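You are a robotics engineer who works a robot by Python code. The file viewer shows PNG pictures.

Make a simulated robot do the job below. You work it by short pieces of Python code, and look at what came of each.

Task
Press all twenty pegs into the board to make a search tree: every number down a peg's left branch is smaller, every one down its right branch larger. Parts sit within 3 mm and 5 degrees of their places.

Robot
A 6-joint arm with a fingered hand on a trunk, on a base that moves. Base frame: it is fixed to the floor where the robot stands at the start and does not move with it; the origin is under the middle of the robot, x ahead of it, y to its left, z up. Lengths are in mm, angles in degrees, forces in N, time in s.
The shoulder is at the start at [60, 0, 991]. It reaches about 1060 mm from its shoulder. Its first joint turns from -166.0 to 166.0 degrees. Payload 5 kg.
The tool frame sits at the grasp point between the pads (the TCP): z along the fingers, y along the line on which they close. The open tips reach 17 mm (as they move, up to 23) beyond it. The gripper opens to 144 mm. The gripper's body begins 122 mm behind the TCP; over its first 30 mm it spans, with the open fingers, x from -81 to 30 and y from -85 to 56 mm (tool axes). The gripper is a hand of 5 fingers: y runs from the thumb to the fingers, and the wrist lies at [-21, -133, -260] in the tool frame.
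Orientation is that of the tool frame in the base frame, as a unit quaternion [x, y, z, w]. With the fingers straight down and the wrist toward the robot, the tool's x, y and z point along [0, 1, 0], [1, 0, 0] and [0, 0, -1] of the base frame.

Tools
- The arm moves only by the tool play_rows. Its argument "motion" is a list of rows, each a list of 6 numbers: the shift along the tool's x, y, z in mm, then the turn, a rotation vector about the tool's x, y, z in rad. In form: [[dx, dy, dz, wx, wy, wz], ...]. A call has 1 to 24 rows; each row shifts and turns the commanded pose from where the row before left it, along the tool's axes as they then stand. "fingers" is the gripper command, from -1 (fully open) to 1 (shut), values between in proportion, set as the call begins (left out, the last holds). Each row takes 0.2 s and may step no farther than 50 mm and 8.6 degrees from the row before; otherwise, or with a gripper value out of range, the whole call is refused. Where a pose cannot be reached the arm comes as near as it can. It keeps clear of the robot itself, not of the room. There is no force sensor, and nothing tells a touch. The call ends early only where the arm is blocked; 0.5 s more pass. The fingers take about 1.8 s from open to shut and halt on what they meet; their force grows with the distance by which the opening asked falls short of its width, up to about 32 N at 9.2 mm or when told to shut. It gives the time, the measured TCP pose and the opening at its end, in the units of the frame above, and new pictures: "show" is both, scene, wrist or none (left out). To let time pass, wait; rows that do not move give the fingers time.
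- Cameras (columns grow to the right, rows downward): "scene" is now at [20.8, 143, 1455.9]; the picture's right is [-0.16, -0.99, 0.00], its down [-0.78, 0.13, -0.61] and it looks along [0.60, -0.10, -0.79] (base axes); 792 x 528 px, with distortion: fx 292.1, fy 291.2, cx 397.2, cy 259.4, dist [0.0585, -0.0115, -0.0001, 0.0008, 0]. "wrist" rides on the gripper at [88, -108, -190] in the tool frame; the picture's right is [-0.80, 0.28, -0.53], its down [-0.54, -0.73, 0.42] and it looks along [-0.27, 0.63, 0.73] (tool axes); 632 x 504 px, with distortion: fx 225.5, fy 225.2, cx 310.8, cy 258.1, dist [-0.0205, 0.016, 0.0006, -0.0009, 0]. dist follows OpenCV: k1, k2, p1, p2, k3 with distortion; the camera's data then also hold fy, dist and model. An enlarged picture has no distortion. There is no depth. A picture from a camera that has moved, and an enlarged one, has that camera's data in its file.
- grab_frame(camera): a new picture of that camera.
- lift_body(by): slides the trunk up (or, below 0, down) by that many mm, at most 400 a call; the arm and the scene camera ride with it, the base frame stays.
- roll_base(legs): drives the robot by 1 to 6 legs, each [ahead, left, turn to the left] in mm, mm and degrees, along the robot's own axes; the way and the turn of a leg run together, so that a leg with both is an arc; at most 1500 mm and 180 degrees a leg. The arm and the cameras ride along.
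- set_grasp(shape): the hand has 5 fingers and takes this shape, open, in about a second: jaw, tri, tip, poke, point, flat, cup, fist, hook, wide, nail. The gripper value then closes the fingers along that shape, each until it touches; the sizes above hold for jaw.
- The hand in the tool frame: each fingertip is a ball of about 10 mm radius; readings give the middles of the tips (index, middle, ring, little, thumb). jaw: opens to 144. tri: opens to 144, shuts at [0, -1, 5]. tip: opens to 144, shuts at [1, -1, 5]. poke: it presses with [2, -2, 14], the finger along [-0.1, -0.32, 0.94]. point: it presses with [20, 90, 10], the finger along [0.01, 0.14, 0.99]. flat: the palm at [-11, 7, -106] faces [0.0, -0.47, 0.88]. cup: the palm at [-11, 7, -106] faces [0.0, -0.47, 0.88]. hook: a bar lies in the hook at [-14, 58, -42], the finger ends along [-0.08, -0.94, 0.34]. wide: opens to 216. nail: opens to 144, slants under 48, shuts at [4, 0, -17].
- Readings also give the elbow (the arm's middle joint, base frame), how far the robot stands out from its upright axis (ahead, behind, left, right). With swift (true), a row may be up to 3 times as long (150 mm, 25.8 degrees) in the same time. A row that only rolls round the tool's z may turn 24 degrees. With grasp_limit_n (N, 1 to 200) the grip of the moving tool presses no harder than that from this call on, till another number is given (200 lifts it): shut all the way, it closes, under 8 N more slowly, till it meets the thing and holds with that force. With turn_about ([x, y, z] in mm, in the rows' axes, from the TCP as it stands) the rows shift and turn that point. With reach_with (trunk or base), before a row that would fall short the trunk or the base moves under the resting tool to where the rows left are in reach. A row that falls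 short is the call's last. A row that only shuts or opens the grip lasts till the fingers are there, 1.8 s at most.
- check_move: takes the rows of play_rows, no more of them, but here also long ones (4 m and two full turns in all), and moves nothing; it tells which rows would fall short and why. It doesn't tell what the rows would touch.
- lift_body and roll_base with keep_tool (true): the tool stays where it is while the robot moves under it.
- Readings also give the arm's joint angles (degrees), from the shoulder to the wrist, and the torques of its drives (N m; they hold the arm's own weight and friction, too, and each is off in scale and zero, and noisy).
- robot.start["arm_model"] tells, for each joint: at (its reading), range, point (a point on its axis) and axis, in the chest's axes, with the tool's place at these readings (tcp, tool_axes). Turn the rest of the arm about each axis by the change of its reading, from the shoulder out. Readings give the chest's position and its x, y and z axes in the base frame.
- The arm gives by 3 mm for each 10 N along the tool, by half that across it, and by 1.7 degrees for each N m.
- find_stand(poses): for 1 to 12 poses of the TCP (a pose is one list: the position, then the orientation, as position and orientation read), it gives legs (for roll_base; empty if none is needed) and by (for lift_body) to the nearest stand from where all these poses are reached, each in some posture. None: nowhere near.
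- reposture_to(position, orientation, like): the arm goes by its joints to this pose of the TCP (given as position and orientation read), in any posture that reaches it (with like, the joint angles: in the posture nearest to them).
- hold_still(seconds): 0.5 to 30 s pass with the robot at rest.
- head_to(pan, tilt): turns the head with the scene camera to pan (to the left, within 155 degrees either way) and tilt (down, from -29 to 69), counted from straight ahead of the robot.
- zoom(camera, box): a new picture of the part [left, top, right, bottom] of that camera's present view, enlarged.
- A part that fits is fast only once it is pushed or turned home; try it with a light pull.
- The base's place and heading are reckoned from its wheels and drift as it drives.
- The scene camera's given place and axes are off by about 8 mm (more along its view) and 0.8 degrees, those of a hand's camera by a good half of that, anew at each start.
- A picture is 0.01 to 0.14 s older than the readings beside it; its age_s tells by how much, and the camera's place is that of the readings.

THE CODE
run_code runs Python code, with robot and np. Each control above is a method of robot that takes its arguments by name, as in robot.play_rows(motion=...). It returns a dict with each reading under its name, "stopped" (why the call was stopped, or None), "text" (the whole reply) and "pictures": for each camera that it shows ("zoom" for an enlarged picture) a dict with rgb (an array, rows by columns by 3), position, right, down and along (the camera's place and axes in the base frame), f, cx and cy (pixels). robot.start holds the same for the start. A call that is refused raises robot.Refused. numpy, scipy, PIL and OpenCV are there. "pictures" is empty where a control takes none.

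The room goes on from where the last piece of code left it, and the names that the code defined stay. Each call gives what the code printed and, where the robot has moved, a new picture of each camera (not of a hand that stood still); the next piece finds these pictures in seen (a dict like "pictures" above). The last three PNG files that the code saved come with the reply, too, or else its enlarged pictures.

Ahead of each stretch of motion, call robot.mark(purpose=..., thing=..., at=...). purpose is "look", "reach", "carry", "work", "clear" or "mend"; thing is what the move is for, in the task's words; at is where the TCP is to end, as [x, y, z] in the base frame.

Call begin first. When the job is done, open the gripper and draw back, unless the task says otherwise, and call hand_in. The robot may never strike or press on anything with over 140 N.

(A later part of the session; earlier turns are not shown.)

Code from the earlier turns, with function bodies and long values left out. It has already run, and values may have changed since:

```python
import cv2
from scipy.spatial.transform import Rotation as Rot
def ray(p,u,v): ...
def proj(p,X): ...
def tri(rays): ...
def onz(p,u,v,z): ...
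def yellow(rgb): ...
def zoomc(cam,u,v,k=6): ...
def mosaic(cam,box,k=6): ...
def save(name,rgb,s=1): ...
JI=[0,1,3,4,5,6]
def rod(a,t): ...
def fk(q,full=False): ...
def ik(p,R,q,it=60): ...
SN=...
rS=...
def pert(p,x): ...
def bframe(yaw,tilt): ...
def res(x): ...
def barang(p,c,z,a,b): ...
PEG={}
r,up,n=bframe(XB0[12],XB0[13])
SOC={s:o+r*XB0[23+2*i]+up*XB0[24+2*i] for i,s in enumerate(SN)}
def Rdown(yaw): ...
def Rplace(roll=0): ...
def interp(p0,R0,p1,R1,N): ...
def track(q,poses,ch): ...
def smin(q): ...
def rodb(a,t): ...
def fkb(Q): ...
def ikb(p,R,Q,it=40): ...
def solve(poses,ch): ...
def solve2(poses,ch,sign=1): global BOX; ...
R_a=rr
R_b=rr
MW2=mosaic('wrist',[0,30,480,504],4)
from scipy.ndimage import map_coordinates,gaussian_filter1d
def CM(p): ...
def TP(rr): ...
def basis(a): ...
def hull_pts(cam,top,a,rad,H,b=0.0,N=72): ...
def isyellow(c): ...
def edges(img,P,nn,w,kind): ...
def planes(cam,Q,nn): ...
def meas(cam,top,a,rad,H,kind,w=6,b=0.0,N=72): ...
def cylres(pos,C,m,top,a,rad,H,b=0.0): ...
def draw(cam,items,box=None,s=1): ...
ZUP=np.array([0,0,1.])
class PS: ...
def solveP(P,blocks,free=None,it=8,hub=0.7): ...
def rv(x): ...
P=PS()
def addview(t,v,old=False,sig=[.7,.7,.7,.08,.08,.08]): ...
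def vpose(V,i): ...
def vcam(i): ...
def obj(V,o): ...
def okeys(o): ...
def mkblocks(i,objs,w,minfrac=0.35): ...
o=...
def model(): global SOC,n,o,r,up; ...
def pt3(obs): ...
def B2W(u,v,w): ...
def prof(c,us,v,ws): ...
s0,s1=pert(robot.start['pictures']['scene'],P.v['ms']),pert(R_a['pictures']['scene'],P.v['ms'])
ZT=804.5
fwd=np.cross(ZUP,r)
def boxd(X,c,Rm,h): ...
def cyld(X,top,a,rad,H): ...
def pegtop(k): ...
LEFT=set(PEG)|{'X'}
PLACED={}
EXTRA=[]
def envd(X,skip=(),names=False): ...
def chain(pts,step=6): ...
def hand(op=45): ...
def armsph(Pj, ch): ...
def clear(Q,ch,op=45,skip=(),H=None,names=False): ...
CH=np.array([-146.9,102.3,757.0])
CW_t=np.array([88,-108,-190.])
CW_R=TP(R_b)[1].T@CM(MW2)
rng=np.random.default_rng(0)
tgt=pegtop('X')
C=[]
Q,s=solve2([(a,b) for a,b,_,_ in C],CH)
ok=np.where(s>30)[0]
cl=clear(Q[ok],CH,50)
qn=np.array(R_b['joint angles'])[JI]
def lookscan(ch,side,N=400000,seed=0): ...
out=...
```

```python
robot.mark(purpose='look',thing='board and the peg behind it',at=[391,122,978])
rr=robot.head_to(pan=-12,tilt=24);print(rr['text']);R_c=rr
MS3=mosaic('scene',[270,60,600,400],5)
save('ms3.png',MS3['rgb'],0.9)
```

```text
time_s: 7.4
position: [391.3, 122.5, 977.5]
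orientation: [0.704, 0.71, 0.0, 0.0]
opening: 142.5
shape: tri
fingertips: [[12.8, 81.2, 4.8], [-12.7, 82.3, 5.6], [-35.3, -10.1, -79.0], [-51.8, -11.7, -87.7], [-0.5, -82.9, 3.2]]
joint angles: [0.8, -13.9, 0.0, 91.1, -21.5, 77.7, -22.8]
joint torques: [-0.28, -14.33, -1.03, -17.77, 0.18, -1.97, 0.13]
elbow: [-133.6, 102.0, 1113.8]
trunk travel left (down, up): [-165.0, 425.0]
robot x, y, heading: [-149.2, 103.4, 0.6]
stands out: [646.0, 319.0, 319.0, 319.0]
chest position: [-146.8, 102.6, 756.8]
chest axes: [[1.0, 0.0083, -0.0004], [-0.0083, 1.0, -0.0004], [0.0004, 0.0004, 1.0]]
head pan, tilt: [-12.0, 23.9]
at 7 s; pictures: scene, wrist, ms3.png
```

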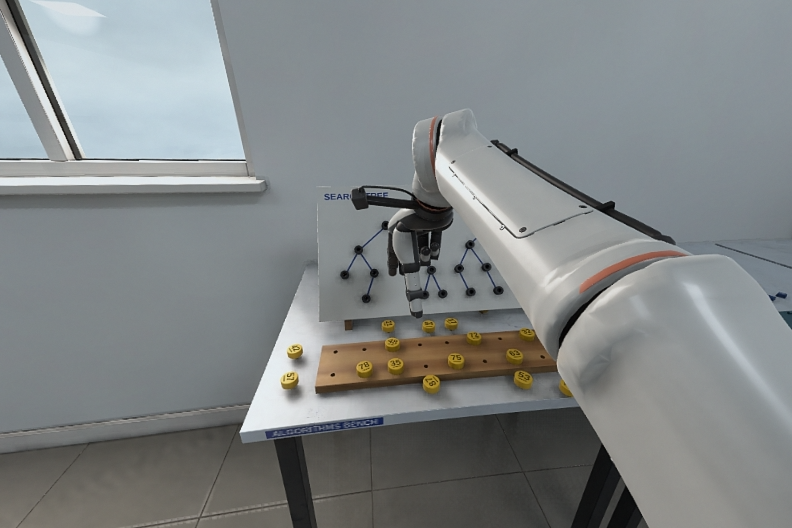

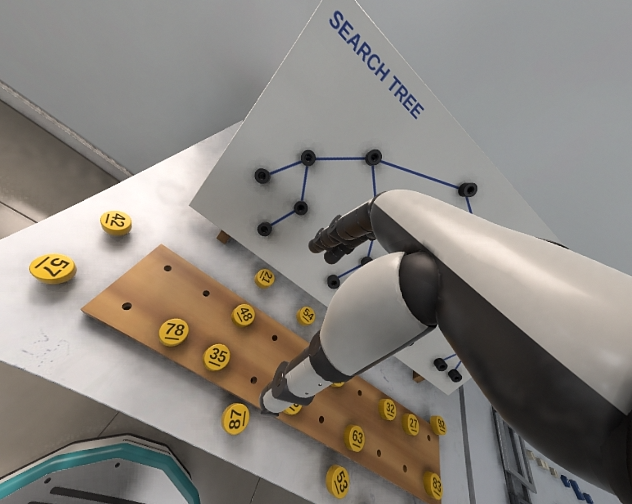

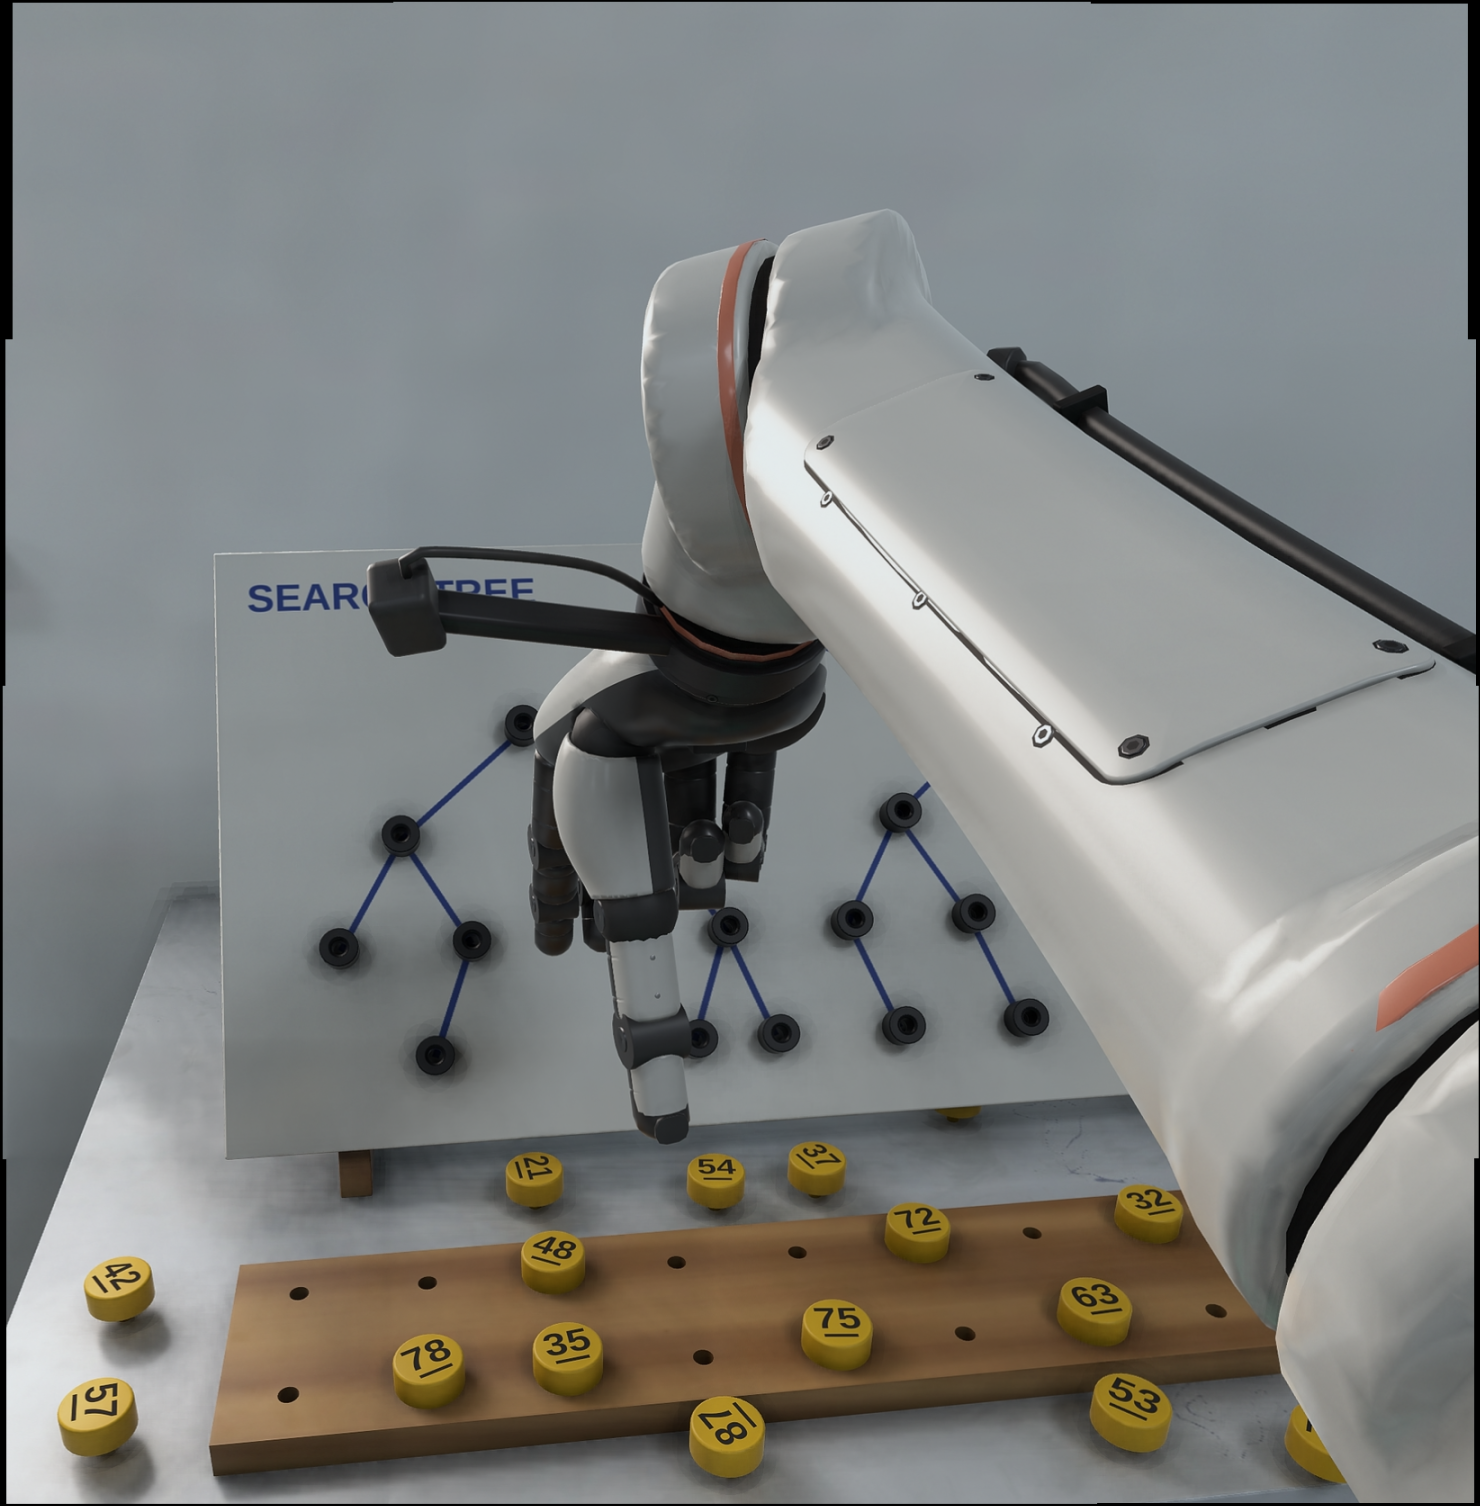

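```python
i6=addview('s',MS3)
OBJ=[('s',s_) for s_ in SN]+[('h',k) for k in rS]+[('p',k) for k in PEG]
BLV={i:mkblocks(i,OBJ,3)[0] for i in range(6)}
for w in(10,5,3):
    BLV[i6]=mkblocks(i6,OBJ,w)[0];print(solveP(P,BLV[i6],free=[('v',i6)],hub=w/5),P.v[('v',i6)])
print(solveP(P,sum(BLV.values(),[]),it=4,hub=.6));model()
for k in['ms','mw','B','K','pd','pz',('v',i6)]:print(k,P.v[k],P.sd[k])
def drawsph(c,X,rad,s=1,box=None):
    im=draw(c,[],box,s);off=np.zeros(2) if box is None else np.array(box[:2])
    m=np.zeros(im.shape[:2],np.uint8)
    for x,rr in zip(X,rad):
        d=x-c['position'];L=np.linalg.norm(d)
        if d@c['along']<rr+20:continue
        e1,e2=basis(d/L);t=np.linspace(0,6.283,24);pts=(proj(c,x+rr*(np.outer(np.cos(t),e1)+np.outer(np.sin(t),e2)))-off)*s
        cv2.fillPoly(m,[pts.clip(-1e4,1e4).astype(np.int32)],255)
    cs,_=cv2.findContours(m,cv2.RETR_LIST,cv2.CHAIN_APPROX_NONE);cv2.drawContours(im,cs,-1,(255,0,0),1);return im
c6=vcam(i6);q=np.array(R_c['joint angles'])[JI];t_,R_,Pj,A_=fkb(q[None]);p,R=TP(R_c);print(t_+CH,p,Pj+CH)
H=hand(142);Xa,Ra=armsph(Pj,CH)
im=drawsph(c6,np.vstack([H[:,:3]@R.T+p,Xa[0][9:]]),np.r_[H[:,3],Ra[9:]],1,[350,180,1400,1330])
for x in proj(c6,Pj[0,3:]+CH):cv2.circle(im,(int(x[0]-350),int(x[1]-180)),5,(0,255,0),-1)
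save('ov.png',im)
```

```text
(np.float64(0.10162901620097096), 1703) [ 0.59  0.21  0.27 -0.04  0.01  0.  ]
(np.float64(0.09580326587020066), 1677) [ 0.58  0.17  0.31 -0.04  0.01  0.  ]
(np.float64(0.09380860817537953), 1665) [ 0.56  0.15  0.31 -0.04  0.01  0.  ]
(np.float64(0.09630780395184448), 13517)
ms [-1.82  2.37 -1.38  0.17 -0.68 -0.02] [2.29 1.43 1.62 0.04 0.11 0.11]
mw [ 0.68  0.04  2.12  0.14  0.25 -0.02] [1.79 1.8  1.68 0.09 0.08 0.12]
B [  -4.17   34.98  653.91  -22.6  1091.89] [0.15 0.03 2.09 2.6  1.64]
K [415.87 277.87 821.19  -4.18  62.71  65.7 ] [1.67 2.26 2.03 0.15 0.16 0.17]
pd [15.82 14.31  1.  ] [0.04 0.16 0.14]
pz [834.91 828.94] [2.01 2.02]
('v', 6) [ 0.14  0.19  0.04 -0.01  0.01  0.01] [0.61 0.43 0.63 0.07 0.04 0.05]
[[390.33 117.86 979.06]] [391.3 122.5 977.5] [[[ -87.2   102.    585.6 ]
  [ -87.3   101.9   757.3 ]
  [-134.43  102.37 1110.04]
  [ -15.1   100.67 1177.31]
  [ 256.82   96.9  1239.19]
  [ 299.02   96.81 1183.39]]]
at 7 s; pictures: ov.png
```

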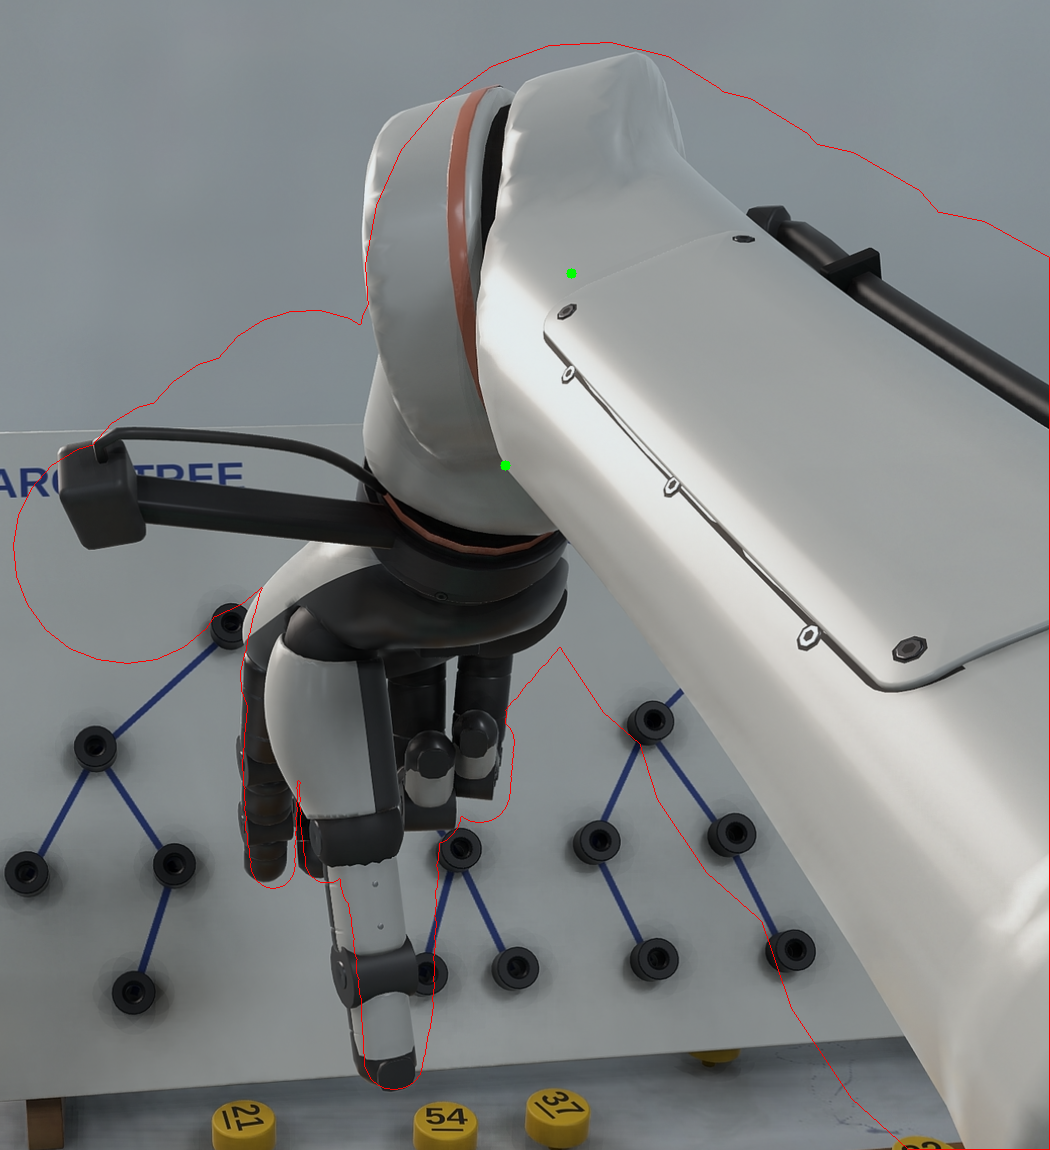

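```python
def hand(op=45,shape='tri'):
    h=op/2+10;t=np.clip((op-45)/100,0,1);S=[]
    for x,xm in([(12.5,14),(-12.5,-12)] if shape=='tri' else [(1,14)]):
        S+=chain([(x,h,5,10),(x*.75+xm*.25,h+15-12*t,-10-4*t,11.5),(x*.5+xm*.5,h+30-28*t,-38-6*t,12.5),(xm,45,-88,16)])
    if shape!='tri':S+=chain([(-12,42,-88,14),(-12,40,-43,13),(-12,7,-48,12),(-12,-8,-75,11)])
    S+=chain([(0,-h,3.5,10.5),(2,-h-16+14*t,-17-3*t,12.5),(4,-h-28+36*t,-55,15),(8,-55,-110,22)])
    S+=chain([(-38,40,-88,13),(-38,38,-45,12.5),(-37,5,-50,12),(-36,-10,-77,11)])+chain([(-62,35,-95,13),(-60,30,-57,12),(-55,0,-60,11),(-52,-12,-85,10)])
    for x in(8,-24,-56):S+=chain([(x,32,-104,25),(x,-5,-135,26),(x*0.6-10,-50,-165,30)])
    S+=chain([(-21,-70,-180,36),(-21,-133,-260,40)])+[np.array([91.5,-116,-199.5,20])]+chain([(80,-114,-203,12),(0,-95,-205,12)])
    return np.array(S)
def armsph(Pj,ch):
    S=[];Rr=[]
    for a,b,r0,r1,N in[(1,2,65,62,6),(2,3,62,55,3),(3,4,50,42,9),(4,5,52,45,3)]:
        for t in np.linspace(0,1,N):S.append(Pj[:,a]*(1-t)+Pj[:,b]*t+ch);Rr.append(r0+(r1-r0)*t)
    return np.stack(S,1),np.array(Rr)
fwd=np.cross(ZUP,r);tgt=pegtop('X');print(tgt,(tgt-o)@np.array([r,up,n]).T)
def Rback(th,psi,phi,side=-1):
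    z=-fwd*np.cos(np.radians(th))-ZUP*np.sin(np.radians(th));y=-r if side<0 else r
    R=np.array([np.cross(y,z),y,z]).T
    return rod(ZUP,np.radians(psi))@R@rod(ZUP,np.radians(phi))
Ht=hand(42,'tip');gp=tgt-[0,0,7]
for side in(-1,1):
    out=[]
    for th in range(15,60,3):
        for psi in range(-45,46,5):
            for phi in range(-25,26,5):
                R=Rback(th,psi,phi,side)
                if abs(R[2,1])>0.24:continue
                X=Ht[:,:3]@R.T+gp-R[:,2]*4.2
                d=np.minimum(-(X-o)@n-32.4,X[:,2]-803.7)-Ht[:,3];far=Ht[:,2]<-20
                out.append((round(min(d[far].min(),d[~far].min()+5),1),th,psi,phi,round(d[~far].min(),1),Ht[far][d[far].argmin(),:3].round()))
    out.sort(key=lambda a:-a[0]);print(side)
    for a in out[:12]:print('  ',a)
```

```text
[ 516.62 -116.86  828.94] [ 103.99 -290.02  -44.17]
-1
   (np.float64(-2.5), 33, -5, -15, np.float64(-2.2), array([-60.,  30., -57.]))
   (np.float64(-3.0), 33, -10, -15, np.float64(0.9), array([  92., -116., -200.]))
   (np.float64(-3.1), 36, -5, -15, np.float64(-3.1), array([  92., -116., -200.]))
   (np.float64(-3.7), 33, 0, -15, np.float64(-5.2), array([  6.,  54., -24.]))
   (np.float64(-4.0), 36, 0, -10, np.float64(-2.6), array([  92., -116., -200.]))
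   (np.float64(-4.7), 36, 10, -5, np.float64(-5.4), array([  6.,  54., -24.]))
   (np.float64(-5.0), 36, 5, -10, np.float64(-5.8), array([  6.,  54., -24.]))
   (np.float64(-5.5), 36, 0, -15, np.float64(-6.2), array([  6.,  54., -24.]))
   (np.float64(-5.6), 33, -5, -10, np.float64(1.5), array([-60.,  30., -57.]))
   (np.float64(-5.6), 33, 0, -10, np.float64(-1.7), array([-60.,  30., -57.]))
   (np.float64(-5.6), 33, 5, -10, np.float64(-4.9), array([-60.,  30., -57.]))
   (np.float64(-6.0), 36, 5, -5, np.float64(-2.1), array([  92., -116., -200.]))
1
   (np.float64(-3.3), 21, 10, -10, np.float64(-3.1), array([-55.,   0., -60.]))
   (np.float64(-3.3), 21, 15, -10, np.float64(-5.2), array([-55.,   0., -60.]))
   (np.float64(-3.5), 21, 20, -10, np.float64(-7.3), array([-55.,   0., -60.]))
   (np.float64(-3.9), 21, 5, -10, np.float64(-1.0), array([-60.,  30., -57.]))
   (np.float64(-4.8), 21, 10, -5, np.float64(-1.0), array([-60.,  30., -57.]))
   (np.float64(-4.8), 21, 15, -5, np.float64(-3.1), array([-55.,   0., -60.]))
   (np.float64(-5.1), 21, 25, -10, np.float64(-9.3), array([  2., -49., -25.]))
   (np.float64(-5.4), 18, -5, -10, np.float64(-0.4), array([-60.,  30., -57.]))
   (np.float64(-5.4), 18, 0, -10, np.float64(-0.4), array([  92., -116., -200.]))
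   (np.float64(-5.4), 18, 5, -10, np.float64(-0.8), array([  92., -116., -200.]))
   (np.float64(-5.4), 18, 10, -10, np.float64(-2.9), array([  92., -116., -200.]))
   (np.float64(-5.4), 18, 15, -10, np.float64(-5.0), array([  92., -116., -200.]))
at 7 s; pictures: none, as the robot has not moved
```

```python
LEGS=np.array([[320.6,381.9],[274.5,-377.5],[262,-502.7],[320.6+585,381.9-43]])
T00=np.array([274,431.7])
def standok(b):
    if np.linalg.norm(LEGS-b,axis=1).min()<319+35:return False
    f=(b-T00)@fwd[:2];s_=(b-T00)@r[:2]
    return (f<-190 or s_<-190) and f<678-345
def armclear(Q,ch):
    t,R,Pj,A=fkb(np.atleast_2d(Q));Xa,Ra=armsph(Pj,ch);return (envd(Xa)-Ra).min(1)
def scanstands(R,pp,bs,zs,signs=(1,-1)):
    out=[]
    for sg in signs:
        L=[]
        for b in bs:
            if not standok(np.array(b)):continue
            d=np.array([760,pp[1]+(-250 if b[1]<0 else 250)])-b;d=d/np.linalg.norm(d);hd=np.arctan2(d[1],d[0])
            for z in zs:L.append((b,z,hd))
        ps=[]
        for b,z,hd in L:
            Rz=rod(ZUP,hd);ps.append((Rz.T@(pp-[b[0],b[1],z]),Rz.T@R))
        Q,s=solve2(ps,np.zeros(3),sg)
        for (b,z,hd),q,ss in zip(L,Q,s):
            if ss>0:
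                t,_,Pj,A=fkb(q[None]);Xa,Ra=armsph(Pj@rod(ZUP,hd).T,np.array([b[0],b[1],z]))
                out.append((round(float((envd(Xa)-Ra).min())),round(ss),sg,b,z,round(np.degrees(hd)),q.round()))
    out.sort(key=lambda a:-min(a[0],a[1]*1.5));return out
zs=[650,750,850,950,1050,1150]
for R,bs in[(Rback(33,-5,-15),[(x,y) for x in(-90,-50,-20,0) for y in range(-1000,-400,60)]),(Rback(35,5,-10),[(x,y) for x in(-90,-50,-20,0) for y in range(-1000,-400,60)]),(Rback(21,10,-10,1),[(x,y) for x in(100,300,450,550,620) for y in range(600,900,50)])]:
    out=scanstands(R,gp-R[:,2]*4,bs,zs);print(len(out))
    for a in out[:8]:print('  ',a)
```

```text
0
0
105
   (10, 57, 1, (620, 750), 650, -77, array([  4.,  40.,  46., -79.,  68., -33.]))
   (-3, 47, 1, (550, 750), 650, -71, array([  5.,  45.,  39., -82.,  75., -35.]))
   (-4, 48, 1, (620, 800), 750, -78, array([  4.,  52.,  40., -81.,  64., -26.]))
   (-11, 78, 1, (620, 700), 650, -76, array([  5.,  29.,  64., -82.,  65., -25.]))
   (-12, 33, 1, (550, 800), 750, -73, array([  4.,  58.,  31., -83.,  72., -30.]))
   (-22, 19, 1, (620, 850), 950, -79, array([  3.,  78.,  22., -85.,  60., -16.]))
   (-22, 19, -1, (620, 850), 950, -79, array([   3.,   78.,   22.,  127.,  -60., -164.]))
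   (-24, 91, 1, (620, 650), 650, -75, array([  5.,  20.,  78., -85.,  64., -19.]))
at 7 s; pictures: none, as the robot has not moved
```

```python
def solveW(poses,stand,sg=1):
    b,z,hd=stand;Rz=rod(ZUP,np.radians(hd));c=np.array([b[0],b[1],z])
    return solve2([(Rz.T@(p-c),Rz.T@R) for p,R in poses],np.zeros(3),sg)
def armclearW(Q,stand,names=False):
    b,z,hd=stand;t,_,Pj,A=fkb(np.atleast_2d(Q));Xa,Ra=armsph(Pj@rod(ZUP,np.radians(hd)).T,np.array([b[0],b[1],z]))
    d,nm=envd(Xa,names=True);d=d-Ra;j=d.argmin(1);i=np.arange(len(d));return (d[i,j],nm[i,j],j,Xa) if names else d[i,j]
R=Rback(21,10,-10,1);out=[]
for y in(620,660,700,740,780):
    x=274+(678-345-(y-431.7)*fwd[1])/fwd[0]-1
    for z in(600,650,700,760,850):
        for hd in(-60,-30,0):
            st=((round(x),y),z,hd);Q,s=solveW([(gp-R[:,2]*12,R)],st)
            if s[0]>0:
                d,nm,j,Xa=armclearW(Q,st,True);out.append((round(d[0]),nm[0],j[0],round(s[0]),st,Q[0].round(),[Xa[0,k].round() for k in(5,8,17)]))
out.sort(key=lambda a:-a[0])
for a in out[:14]:print(a)
```

```text
(32, np.str_('board'), np.int64(8), 54, ((626, 700), 650, 0), array([ 85.,  41.,  45., -76.,  64., -35.]), [array([707., 439., 892.]), array([718., 312., 940.]), array([741.,  34., 961.])])
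(32, np.str_('table'), np.int64(5), 38, ((629, 740), 700, 0), array([ 86.,  52.,  34., -75.,  64., -36.]), [array([711., 439., 890.]), array([720., 312., 939.]), array([741.,  34., 961.])])
(22, np.str_('board'), np.int64(8), 78, ((621, 620), 600, 0), array([ 84.,  24.,  64., -78.,  64., -32.]), [array([699., 441., 907.]), array([712., 312., 951.]), array([741.,  34., 961.])])
(22, np.str_('table'), np.int64(4), 75, ((624, 660), 600, -30), array([ 54.,  26.,  61., -78.,  65., -33.]), [array([696., 440., 900.]), array([710., 311., 946.]), array([741.,  34., 961.])])
(19, np.str_('table'), np.int64(5), 63, ((624, 660), 600, 0), array([ 85.,  33.,  51., -76.,  66., -38.]), [array([704., 436., 876.]), array([715., 310., 930.]), array([741.,  34., 961.])])
(19, np.str_('table'), np.int64(5), 47, ((629, 740), 650, -30), array([ 55.,  44.,  39., -75.,  66., -38.]), [array([705., 436., 876.]), array([716., 310., 930.]), array([741.,  34., 961.])])
(19, np.str_('board'), np.int64(8), 47, ((632, 780), 700, -60), array([ 23.,  48.,  40., -78.,  65., -32.]), [array([694., 440., 907.]), array([709., 311., 951.]), array([741.,  34., 961.])])
(18, np.str_('board'), np.int64(8), 60, ((629, 740), 650, -60), array([ 23.,  39.,  49., -78.,  66., -32.]), [array([690., 439., 903.]), array([706., 311., 948.]), array([741.,  34., 961.])])
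(16, np.str_('table'), np.int64(4), 67, ((626, 700), 600, -60), array([ 22.,  31.,  54., -78.,  68., -35.]), [array([685., 435., 884.]), array([702., 309., 935.]), array([741.,  34., 961.])])
(16, np.str_('board'), np.int64(8), 69, ((626, 700), 650, -30), array([ 54.,  34.,  57., -79.,  63., -29.]), [array([700., 443., 923.]), array([713., 312., 962.]), array([741.,  34., 961.])])
(14, np.str_('board'), np.int64(8), 73, ((624, 660), 650, 0), array([ 85.,  31.,  60., -79.,  61., -28.]), [array([703., 444., 933.]), array([715., 312., 968.]), array([741.,  34., 961.])])
(14, np.str_('board'), np.int64(8), 60, ((629, 740), 700, -30), array([ 55.,  42.,  50., -79.,  61., -27.]), [array([704., 444., 936.]), array([716., 312., 970.]), array([741.,  34., 961.])])
(13, np.str_('board'), np.int64(8), 47, ((632, 780), 760, -30), array([ 55.,  53.,  40., -79.,  60., -26.]), [array([708., 445., 942.]), array([718., 312., 974.]), array([741.,  34., 961.])])
(11, np.str_('board'), np.int64(8), 86, ((621, 620), 600, -30), array([ 53.,  18.,  72., -79.,  64., -29.]), [array([690., 442., 923.]), array([707., 311., 962.]), array([741.,  34., 961.])])
at 7 s; pictures: none, as the robot has not moved
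```

```python
robot.mark(purpose='reach',thing='peg behind the board',at=[395,600,978])
rr=robot.roll_base(legs=[[0,480,0]]);print(rr['text']);R_d=rr
MS4=mosaic('scene',[440,170,680,400],6)
save('ms4.png',MS4['rgb'],0.7)
```

```text
time_s: 10.3
position: [386.9, 596.7, 977.4]
orientation: [0.704, 0.71, 0.0, 0.001]
opening: 142.5
shape: tri
fingertips: [[12.8, 81.2, 4.8], [-12.7, 82.3, 5.6], [-35.3, -10.1, -79.0], [-51.8, -11.7, -87.7], [-0.5, -82.9, 3.2]]
joint angles: [0.7, -13.9, 0.0, 91.1, -21.5, 77.7, -22.8]
joint torques: [0.0, -14.44, -1.05, -17.21, 0.19, -2.04, 0.05]
elbow: [-136.6, 576.0, 1107.8]
trunk travel left (down, up): [-166.0, 424.0]
robot x, y, heading: [-151.6, 575.5, 0.4]
stands out: [646.0, 319.0, 319.0, 319.0]
chest position: [-151.0, 575.6, 756.8]
chest axes: [[1.0, 0.0085, -0.0004], [-0.0085, 1.0, -0.0002], [0.0004, 0.0002, 1.0]]
head pan, tilt: [-12.0, 23.9]
at 10 s; pictures: scene, wrist, ms4.png
```

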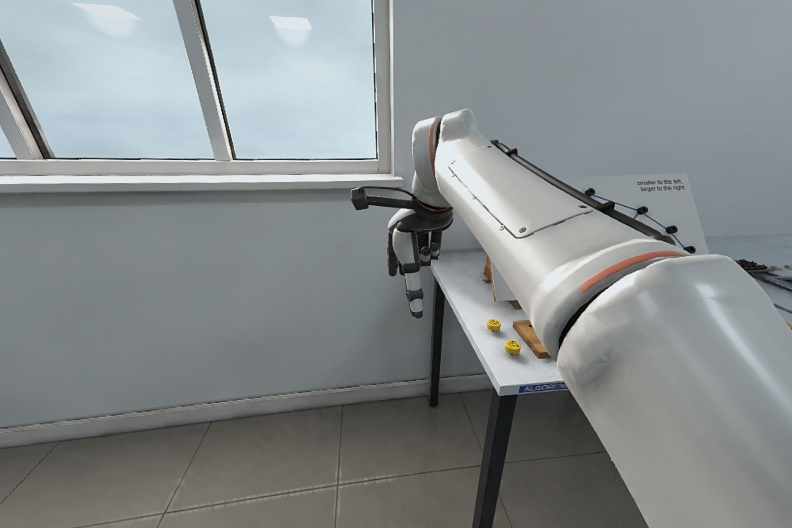

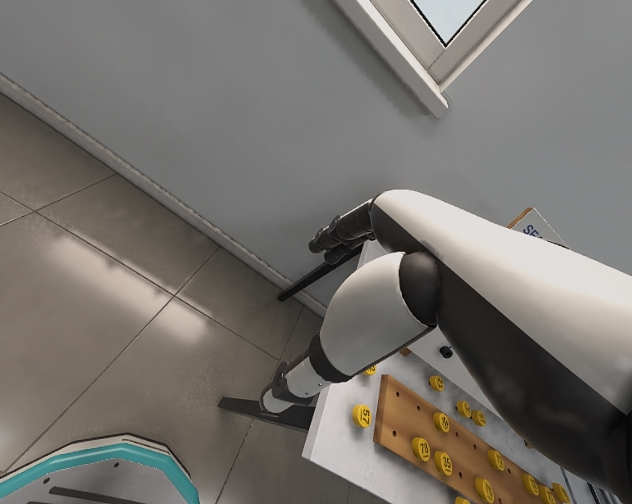

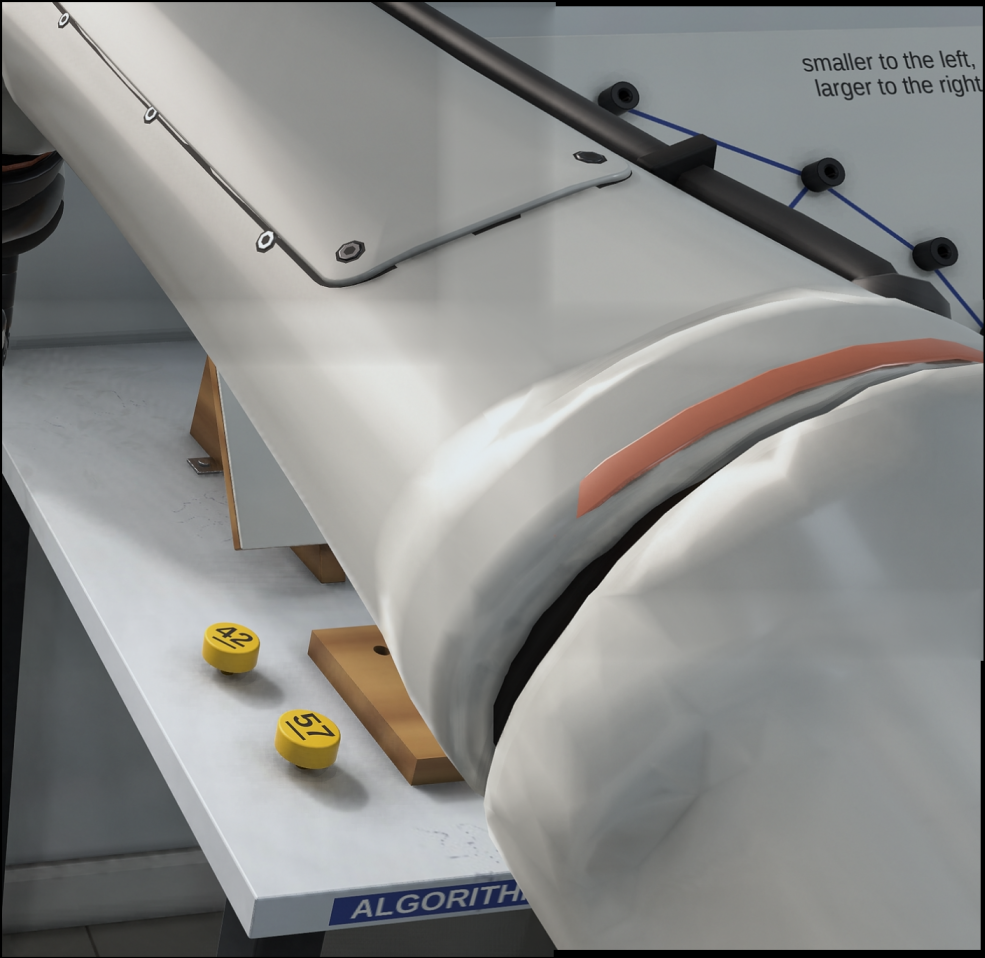

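```python
MW4=mosaic('wrist',[290,190,600,504],5)
i7=addview('s',MS4,sig=[8,8,.7,.08,.08,.6]);i8=addview('w',MW4,sig=[8,8,.7,.08,.08,.6])
bl=[]
for o_,uv in[(('p',42),(233,635)),(('p',57),(310,724)),(('h','00'),(382,650)),(('s','root'),(623,95)),(('s','R'),(829,172)),(('s','RR'),(942,251))]:
    bl.append(([('v',i7)],(lambda V,o_=o_,uv=uv:proj(vcam(i7),obj(V,o_)[0])[0]-np.array(uv)/0.7),1.))
print(solveP(P,bl,free=[('v',i7)],hub=10),P.v[('v',i7)]);P.v[('v',i8)]=P.v[('v',i7)].copy()
for w in(8,4,3):
    for i,ob in[(i7,[('p',42),('p',57),('h','00'),('s','root'),('s','R'),('s','RR')]),(i8,OBJ)]:
        BLV[i]=mkblocks(i,ob,w*(2 if i==i8 and w==8 else 1))[0];print(solveP(P,BLV[i],free=[('v',i)],hub=w/5),P.v[('v',i)])
c7,c8=vcam(i7),vcam(i8)
def onplane(c,u,v,p0,nn):
    a,d=ray(c,u,v);return a+d*((p0-a)@nn)/(d@nn)
for uv in[(190,433),(208,358),(222,470),(187,460)]:
    X=onplane(c7,uv[0]/.7,uv[1]/.7,o-r*267.2,r);print(uv,X,(X-o)@fwd,onz(c7,uv[0]/.7,uv[1]/.7,803.7))
its=[]
for w_,col in[(-14.3,(255,0,0)),(-26.3,(0,255,0)),(-32.3,(0,0,255))]:
    its.append((np.array([B2W(-328,v,w_) for v in np.linspace(-302.7,54,40)]),col))
a=draw(c7,[(proj(c7,x),c) for x,c in its],[230,480,520,850],3)
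uv=proj(c8,B2W(-328,30,-20))[0].astype(int);b=draw(c8,[(proj(c8,x),c) for x,c in its],[uv[0]-145,uv[1]-150,uv[0]+145,uv[1]+220],3)
save('side.png',np.hstack([a,b]) if a.shape[0]==b.shape[0] else a);print(uv,a.shape,b.shape)
if a.shape[0]!=b.shape[0]:save('side2.png',b)
```

```text
(np.float64(0.38796573313089766), 12) [-0.43  5.05  0.11 -0.03 -0.07 -0.39]
(np.float64(0.1482073736862441), 305) [ 2.73  2.98  0.2  -0.04  0.03 -0.38]
(np.float64(0.19837334250029073), 925) [ 1.19  0.51 -0.1  -0.04  0.   -0.37]
(np.float64(0.07838555311573885), 293) [ 2.49  2.83  0.16 -0.03  0.01 -0.37]
(np.float64(0.13871049578727102), 937) [ 1.3   0.47 -0.07 -0.03  0.01 -0.37]
(np.float64(0.07264624523355934), 291) [ 2.42  2.79  0.14 -0.03  0.01 -0.37]
(np.float64(0.13885245466053642), 934) [ 1.31  0.46 -0.07 -0.04  0.02 -0.37]
(190, 433) [738.47 239.15 803.91] 65.31116362292758 [738.86 238.93 803.7 ]
(208, 358) [723.35 240.25 878.96] 50.14749090909608 [885.04 148.04 803.7 ]
(222, 470) [673.33 243.89 803.42] -0.005224258300666503 [672.86 244.18 803.7 ]
(187, 460) [737.61 239.21 778.71] 64.44247302633323 [694.21 263.59 803.7 ]
Traceback (most recent call last):
  File "code29", line 20, in <module>
    uv=proj(c8,B2W(-328,30,-20))[0].astype(int);b=draw(c8,[(proj(c8,x),c) for x,c in its],[uv[0]-145,uv[1]-150,uv[0]+145,uv[1]+220],3)
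                                                  ~~~~^^^^^^^^^^^^^^^^^^^^^^^^^^^^^^^^^^^^^^^^^^^^^^^^^^^^^^^^^^^^^^^^^^^^^^^^^^^^^^^^
  File "code15", line 60, in draw
    im=cv2.resize(im,None,fx=s,fy=s,interpolation=cv2.INTER_CUBIC if s>=1 else cv2.INTER_AREA)
cv2.error: OpenCV(4.12.0) /io/opencv/modules/imgproc/src/resize.cpp:4208: error: (-215:Assertion failed) !ssize.empty() in function 'resize'
at 10 s; pictures: 143_zoom.png, 144_zoom.png, 145_zoom.png
```

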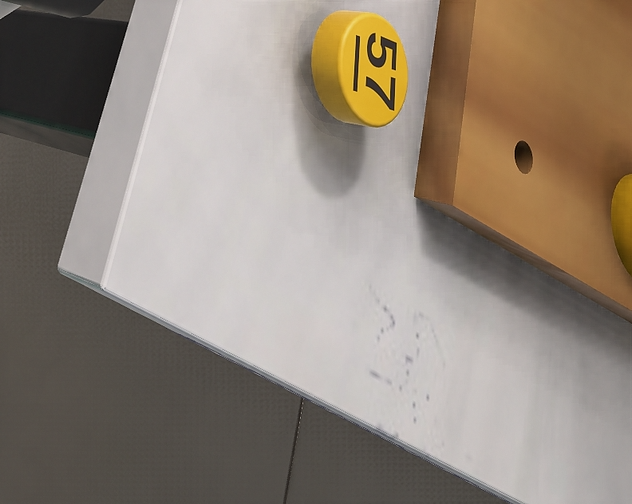

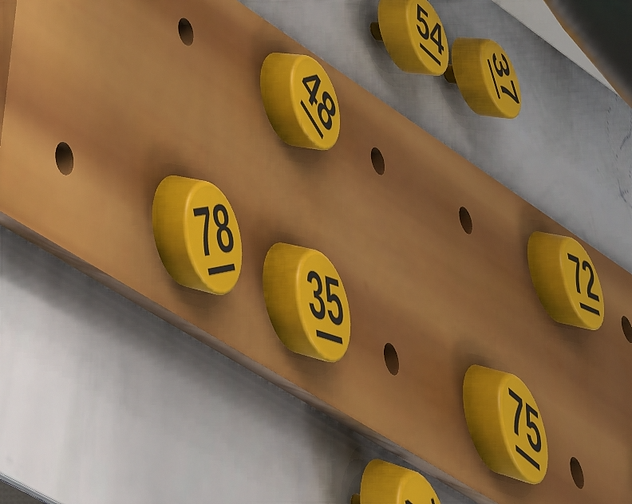

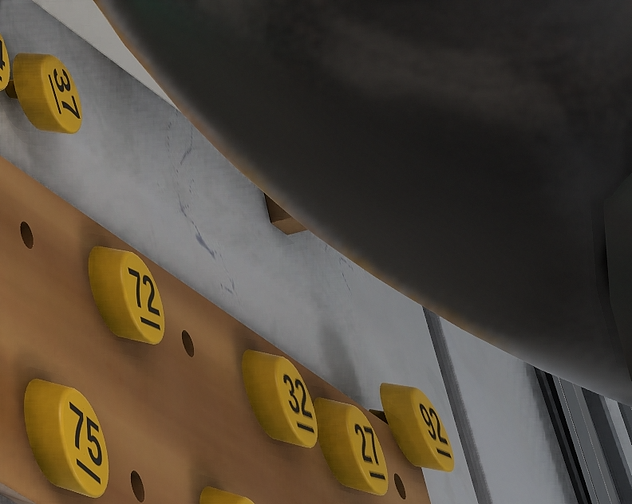

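```python
z8=zoomc('wrist',520,222,6);cz=dict(c8);cz.update(rgb=z8['rgb'],f=z8['f'],cx=z8['cx'],cy=z8['cy'])
uv=proj(cz,B2W(-328,35,-22))[0].astype(int);print(uv)
bx=[max(uv[0]-120,0),max(uv[1]-120,0)];bx+=[bx[0]+240,bx[1]+240]
b=draw(cz,[(proj(cz,x),c) for x,c in its],bx,4)
a=draw(c7,[(proj(c7,x),c) for x,c in its],[230,560,470,800],4)
save('side.png',np.hstack([a,b]))
```

```text
[329 212]
at 10 s; pictures: side.png
```

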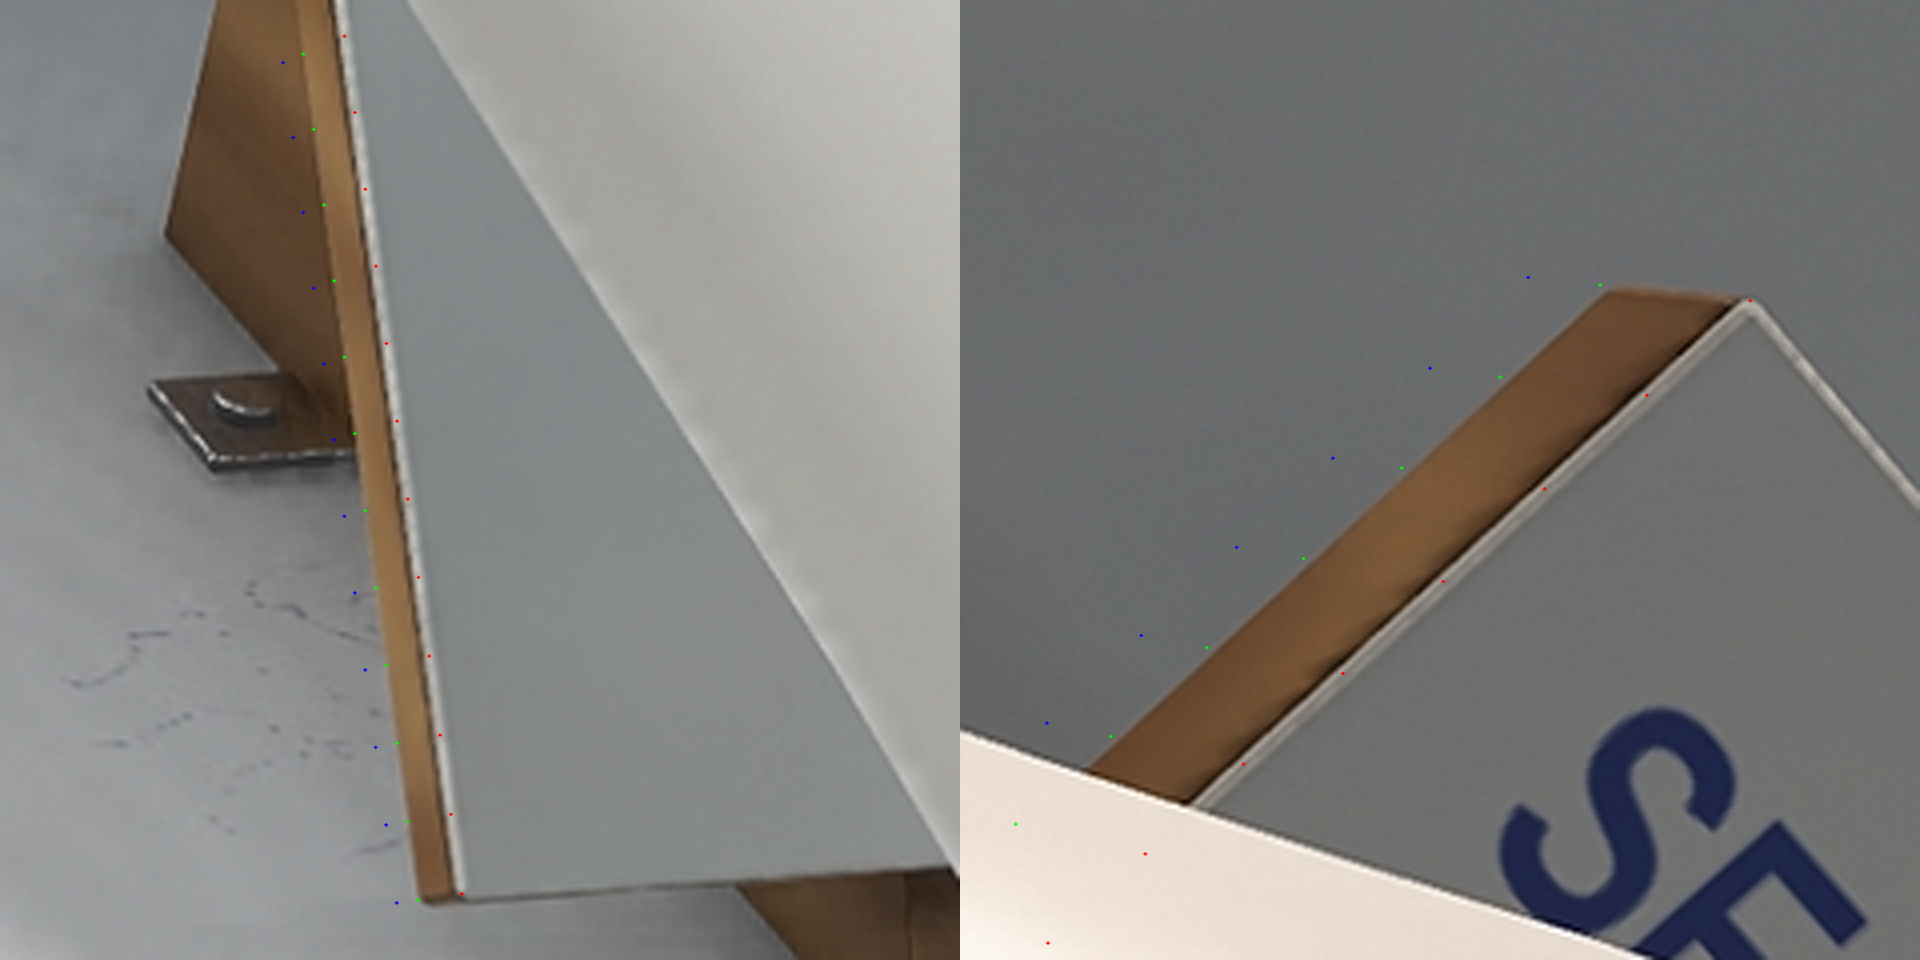

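```python
def polyd(p,V):
    d=np.full(p.shape[:-1],1e9);ins=np.full(p.shape[:-1],-1e9)
    for a,b in zip(V,np.roll(V,-1,0)):
        e=b-a;t=np.clip((p-a)@e/(e@e),0,1);d=np.minimum(d,np.linalg.norm(p-a-t[...,None]*e,axis=-1))
        ins=np.maximum(ins,(p-a)@np.array([e[1],-e[0]])/np.linalg.norm(e))
    return np.where(ins<0,ins,d)
CHEEK=np.array([[-162.5,-288.2],[65.5,-288.2],[13,-28],[-162.5,-257.]])
def envd(X,skip=(),names=False,only=None):
    fwd=np.cross(ZUP,r);RB=np.array([r,up,n]).T;RT=np.array([r,fwd,ZUP]).T;D={}
    K=P.v['K'];L=(X-o)@RT
    D['board']=boxd(X,o+up*(-124.3)+n*(-20.2),RB,np.array([328.5,178.5,6.1]))
    D['table']=boxd(L,np.array([-425.5+1400,-71,-288.2-15]),np.eye(3),np.array([1400,340,15]))
    D['wall']=268-L[...,1]
    D['sill']=boxd(L,np.array([-1030,275,0.]),np.eye(3),np.array([510,65,20]))
    a=polyd(L[...,1:],CHEEK);b=np.abs(np.abs(L[...,0])-259)-8.5
    D['cheek']=np.hypot(np.maximum(a,0),np.maximum(b,0))+np.minimum(np.maximum(a,b),0)
    if only=='back':
        pass
    else:
        D['rack']=boxd(X,K[:3]+r*4.5*K[4]-fwd*K[5]/2-ZUP*8.5,RT,np.array([313,57.7,8.8]))
        for s_ in SN:
            D[s_]=cyld(X,SOC[s_],n,11,14)
            if s_ in PLACED:D[s_]=np.minimum(D[s_],cyld(X,SOC[s_]+n*14,n,16,14))
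        for k in LEFT:D[k]=cyld(X,pegtop(k),ZUP,16,25)
    for k in skip:D.pop(k,None)
    A=np.stack(list(D.values()),-1)
    return (A.min(-1),np.array(list(map(str,D)))[A.argmin(-1)]) if names else A.min(-1)
RT=np.array([r,fwd,ZUP]).T;print((np.array([[953.6,384.8,804],[274,431.7,804],[937,488,1081],[320.6,381.9,0]])-o)@RT,(tgt-o)@RT)
print(onz(pert(R_d['pictures']['scene'],P.v['ms']),433,406,0))
def evalB(x,verbose=False):
    br,bf,hd,z,th,psi,phi,off=x
    b=(o+r*br+fwd*bf)[:2];R=Rback(th,psi,phi,1);h=np.cross(R[:,1],ZUP);h/=np.linalg.norm(h);h*=np.sign(h@fwd)
    p=gp+h*off-R[:,2]*4.2
    return (b,z,hd),p,R
def scoreB(Xs,Hh):
    ps=[];info=[]
    for x in Xs:
        (b,z,hd),p,R=evalB(x);Rz=rod(ZUP,np.radians(hd));c=np.array([b[0],b[1],z]);ps.append((Rz.T@(p-c),Rz.T@R));info.append((Rz,c,p,R))
    pp=np.array([a for a,_ in ps]);RR=np.array([a for _,a in ps]);Q=np.tile([80,45,40,-75,75,-35.],(len(Xs),1));Q[:,0]=-np.degrees(np.arctan2(pp[:,1],pp[:,0]-60))-12
    Q,e,s=ikb(pp,RR,Q,25);_,_,Pj,_=fkb(Q)
    Pw=np.einsum('nij,nkj->nki',np.array([i[0] for i in info]),Pj)+np.array([i[1] for i in info])[:,None]
    Xa,Ra=armsph(Pw,0);da=(envd(Xa,only='back')-Ra).min(1)
    Xh=np.einsum('nij,kj->nki',np.array([i[3] for i in info]),Hh[:,:3])+np.array([i[2] for i in info])[:,None];dh=envd(Xh,only='back')-Hh[:,3]
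    far=Hh[:,2]<-20
    return Q,e,s,da,dh[:,far].min(1),dh[:,~far].min(1),dh
lo=np.array([-900,-110,-40,595,12,-40,-14,0]);hi=np.array([-615,-68,30,900,35,20,14,9])
def cem(f,lo,hi,N=600,it=14,seed=0):
    rng=np.random.default_rng(seed);Xs=rng.uniform(lo,hi,(N*2,len(lo)))
    for _ in range(it):
        sc=f(Xs);E=Xs[np.argsort(-sc)[:N//10]];Xs=np.vstack([E[:5],np.clip(rng.multivariate_normal(E.mean(0),np.cov(E.T)*1.6+1e-6*np.eye(len(lo)),N),lo,hi)])
    return Xs[0]
for wa in(2.,4.):
    def f(Xs):
        Q,e,s,da,d1,d2,_=scoreB(Xs,Ht);return np.minimum(np.minimum(da/wa,d1),d2+2)-e-np.maximum(0,22-s)
    x=cem(f,lo,hi);Q,e,s,da,d1,d2,dh=scoreB([x],Ht);print(x,Q,e,s,da,d1,d2,[ (Ht[j,:3].round(),dh[0,j].round(1)) for j in np.argsort(dh[0])[:5]])
```

```text
[[ -428.11   269.28  -287.89]
 [ -425.48  -411.93  -287.89]
 [ -529.83   245.22   -10.89]
 [ -379.2   -361.84 -1091.89]] [ 103.99 -130.08 -262.95]
[891.38 343.74   0.  ]
[-694.84  -70.72    2.15  892.98   20.08   -9.78   -9.58    8.96] [[ 85.15  61.09  45.04 -95.46  79.35  -8.4 ]] [0.] [56.63] [3.2] [1.59] [0.51] [(array([  4.,  46., -10.]), np.float64(0.5)), (array([  4.,  46., -10.]), np.float64(0.5)), (array([ 3., 42., -6.]), np.float64(0.9)), (array([  5.,  50., -17.]), np.float64(1.3)), (array([ 3., 38., -2.]), np.float64(1.4))]
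[-696.59  -68.96    0.3   888.96   19.53   -9.78  -10.66    7.59] [[ 83.53  60.86  44.89 -95.06  79.27 -10.14]] [0.] [56.37] [2.78] [0.91] [-0.46] [(array([  4.,  46., -10.]), np.float64(-0.5)), (array([  4.,  46., -10.]), np.float64(-0.5)), (array([ 3., 42., -6.]), np.float64(0.1)), (array([  5.,  50., -17.]), np.float64(0.2)), (array([ 3., 38., -2.]), np.float64(0.6))]
at 10 s; pictures: none, as the robot has not moved
```

```python
def lineprof(c,A,B,D,ts,N=60):
    I=0
    for s_ in np.linspace(0,1,N):
        uv=proj(c,A+(B-A)*s_+np.outer(ts,D))
        I=I+np.stack([map_coordinates(c['rgb'][...,k],[uv[:,1],uv[:,0]],order=1,output=np.float32) for k in range(3)],1)/N
    return I
def peaks(ts,I,k=3):
    g=np.linalg.norm(gaussian_filter1d(I,2,axis=0,order=1),axis=1);j=[i for i in range(2,len(g)-2) if g[i]>g[i-1] and g[i]>=g[i+1]]
    j=sorted(j,key=lambda i:-g[i])[:k];return [(round(ts[i],2),round(float(g[i]),1)) for i in sorted(j)]
ts=np.arange(-4,4,0.05)
for i in(0,1,2,3,4,5,6):
    c=vcam(i);el=np.degrees(np.arcsin((c['position']-B2W(-150,-302.7,-14))@up/np.linalg.norm(c['position']-B2W(-150,-302.7,-14))))
    for us in[(-320,-280),(-240,-195),(40,75),(130,240)]:
        if i in(3,5) and us[0]>0 or i==1 and us[0]>100:continue
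        w_=-14.2 if el>0 else -26.2
        print(i,round(el,1),us,peaks(ts,lineprof(c,B2W(us[0],-302.7,w_),B2W(us[1],-302.7,w_),up,ts),2))
print(B2W(100,-302.7,-14.2),B2W(100,-302.7,-26.2),P.v['pz'],P.v['K'][2],P.v['pd'],P.v['sd'])
ts=np.arange(-6,20,0.05)
print('side',peaks(ts,lineprof(cz,B2W(-328,25,-14),B2W(-328,48,-14),-n,ts),4),peaks(ts,lineprof(c7,B2W(-328,-295,-14),B2W(-328,-220,-14),-n,ts),4))
```

```text
0 17.0 (-320, -280) [(np.float64(-0.55), 4.2), (np.float64(0.25), 1.2)]
0 17.0 (-240, -195) [(np.float64(-1.35), 0.8), (np.float64(-0.5), 7.3)]
0 17.0 (40, 75) [(np.float64(-1.4), 1.1), (np.float64(-0.5), 5.8)]
0 17.0 (130, 240) [(np.float64(-1.45), 1.0), (np.float64(-0.5), 5.4)]
1 48.0 (-320, -280) [(np.float64(-0.35), 2.1), (np.float64(0.6), 0.4)]
1 48.0 (-240, -195) [(np.float64(-0.3), 5.9), (np.float64(0.7), 0.6)]
1 48.0 (40, 75) [(np.float64(-0.3), 4.2), (np.float64(0.85), 0.4)]
2 9.1 (-320, -280) [(np.float64(-0.9), 1.6), (np.float64(-0.05), 1.6)]
2 9.1 (-240, -195) [(np.float64(-1.65), 0.6), (np.float64(-0.6), 7.9)]
2 9.1 (40, 75) [(np.float64(-1.4), 1.0), (np.float64(-0.55), 7.0)]
2 9.1 (130, 240) [(np.float64(-1.6), 0.5), (np.float64(-0.6), 6.6)]
3 33.3 (-320, -280) [(np.float64(-0.5), 1.3), (np.float64(0.45), 0.6)]
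3 33.3 (-240, -195) [(np.float64(-1.6), 0.6), (np.float64(-0.4), 4.6)]
4 -3.8 (-320, -280) [(np.float64(-0.75), 7.5), (np.float64(0.15), 5.6)]
4 -3.8 (-240, -195) [(np.float64(-0.9), 1.3), (np.float64(0.15), 7.3)]
4 -3.8 (40, 75) [(np.float64(0.2), 6.5), (np.float64(1.15), 1.6)]
4 -3.8 (130, 240) [(np.float64(0.2), 6.6), (np.float64(1.15), 1.9)]
5 20.8 (-320, -280) [(np.float64(-0.55), 6.4), (np.float64(0.25), 0.9)]
5 20.8 (-240, -195) [(np.float64(-1.4), 0.6), (np.float64(-0.5), 6.6)]
6 -0.1 (-320, -280) [(np.float64(-1.1), 4.3), (np.float64(-0.35), 1.7)]
6 -0.1 (-240, -195) [(np.float64(-1.65), 0.8), (np.float64(-0.75), 6.3)]
6 -0.1 (40, 75) [(np.float64(-1.6), 0.5), (np.float64(-0.55), 5.2)]
6 -0.1 (130, 240) [(np.float64(-1.55), 0.3), (np.float64(-0.55), 3.3)]
[ 485.17 -110.57  835.73] [ 494.97 -111.28  828.85] [834.91 828.94] 821.1944891751776 [15.82 14.31  1.  ] [10.84 13.81]
side [(np.float64(0.3), 4.4), (np.float64(0.95), 18.2), (np.float64(1.65), 4.2), (np.float64(11.35), 4.2)] [(np.float64(-1.0), 2.1), (np.float64(1.75), 5.6), (np.float64(3.55), 2.1), (np.float64(12.55), 0.9)]
at 10 s; pictures: none, as the robot has not moved
```

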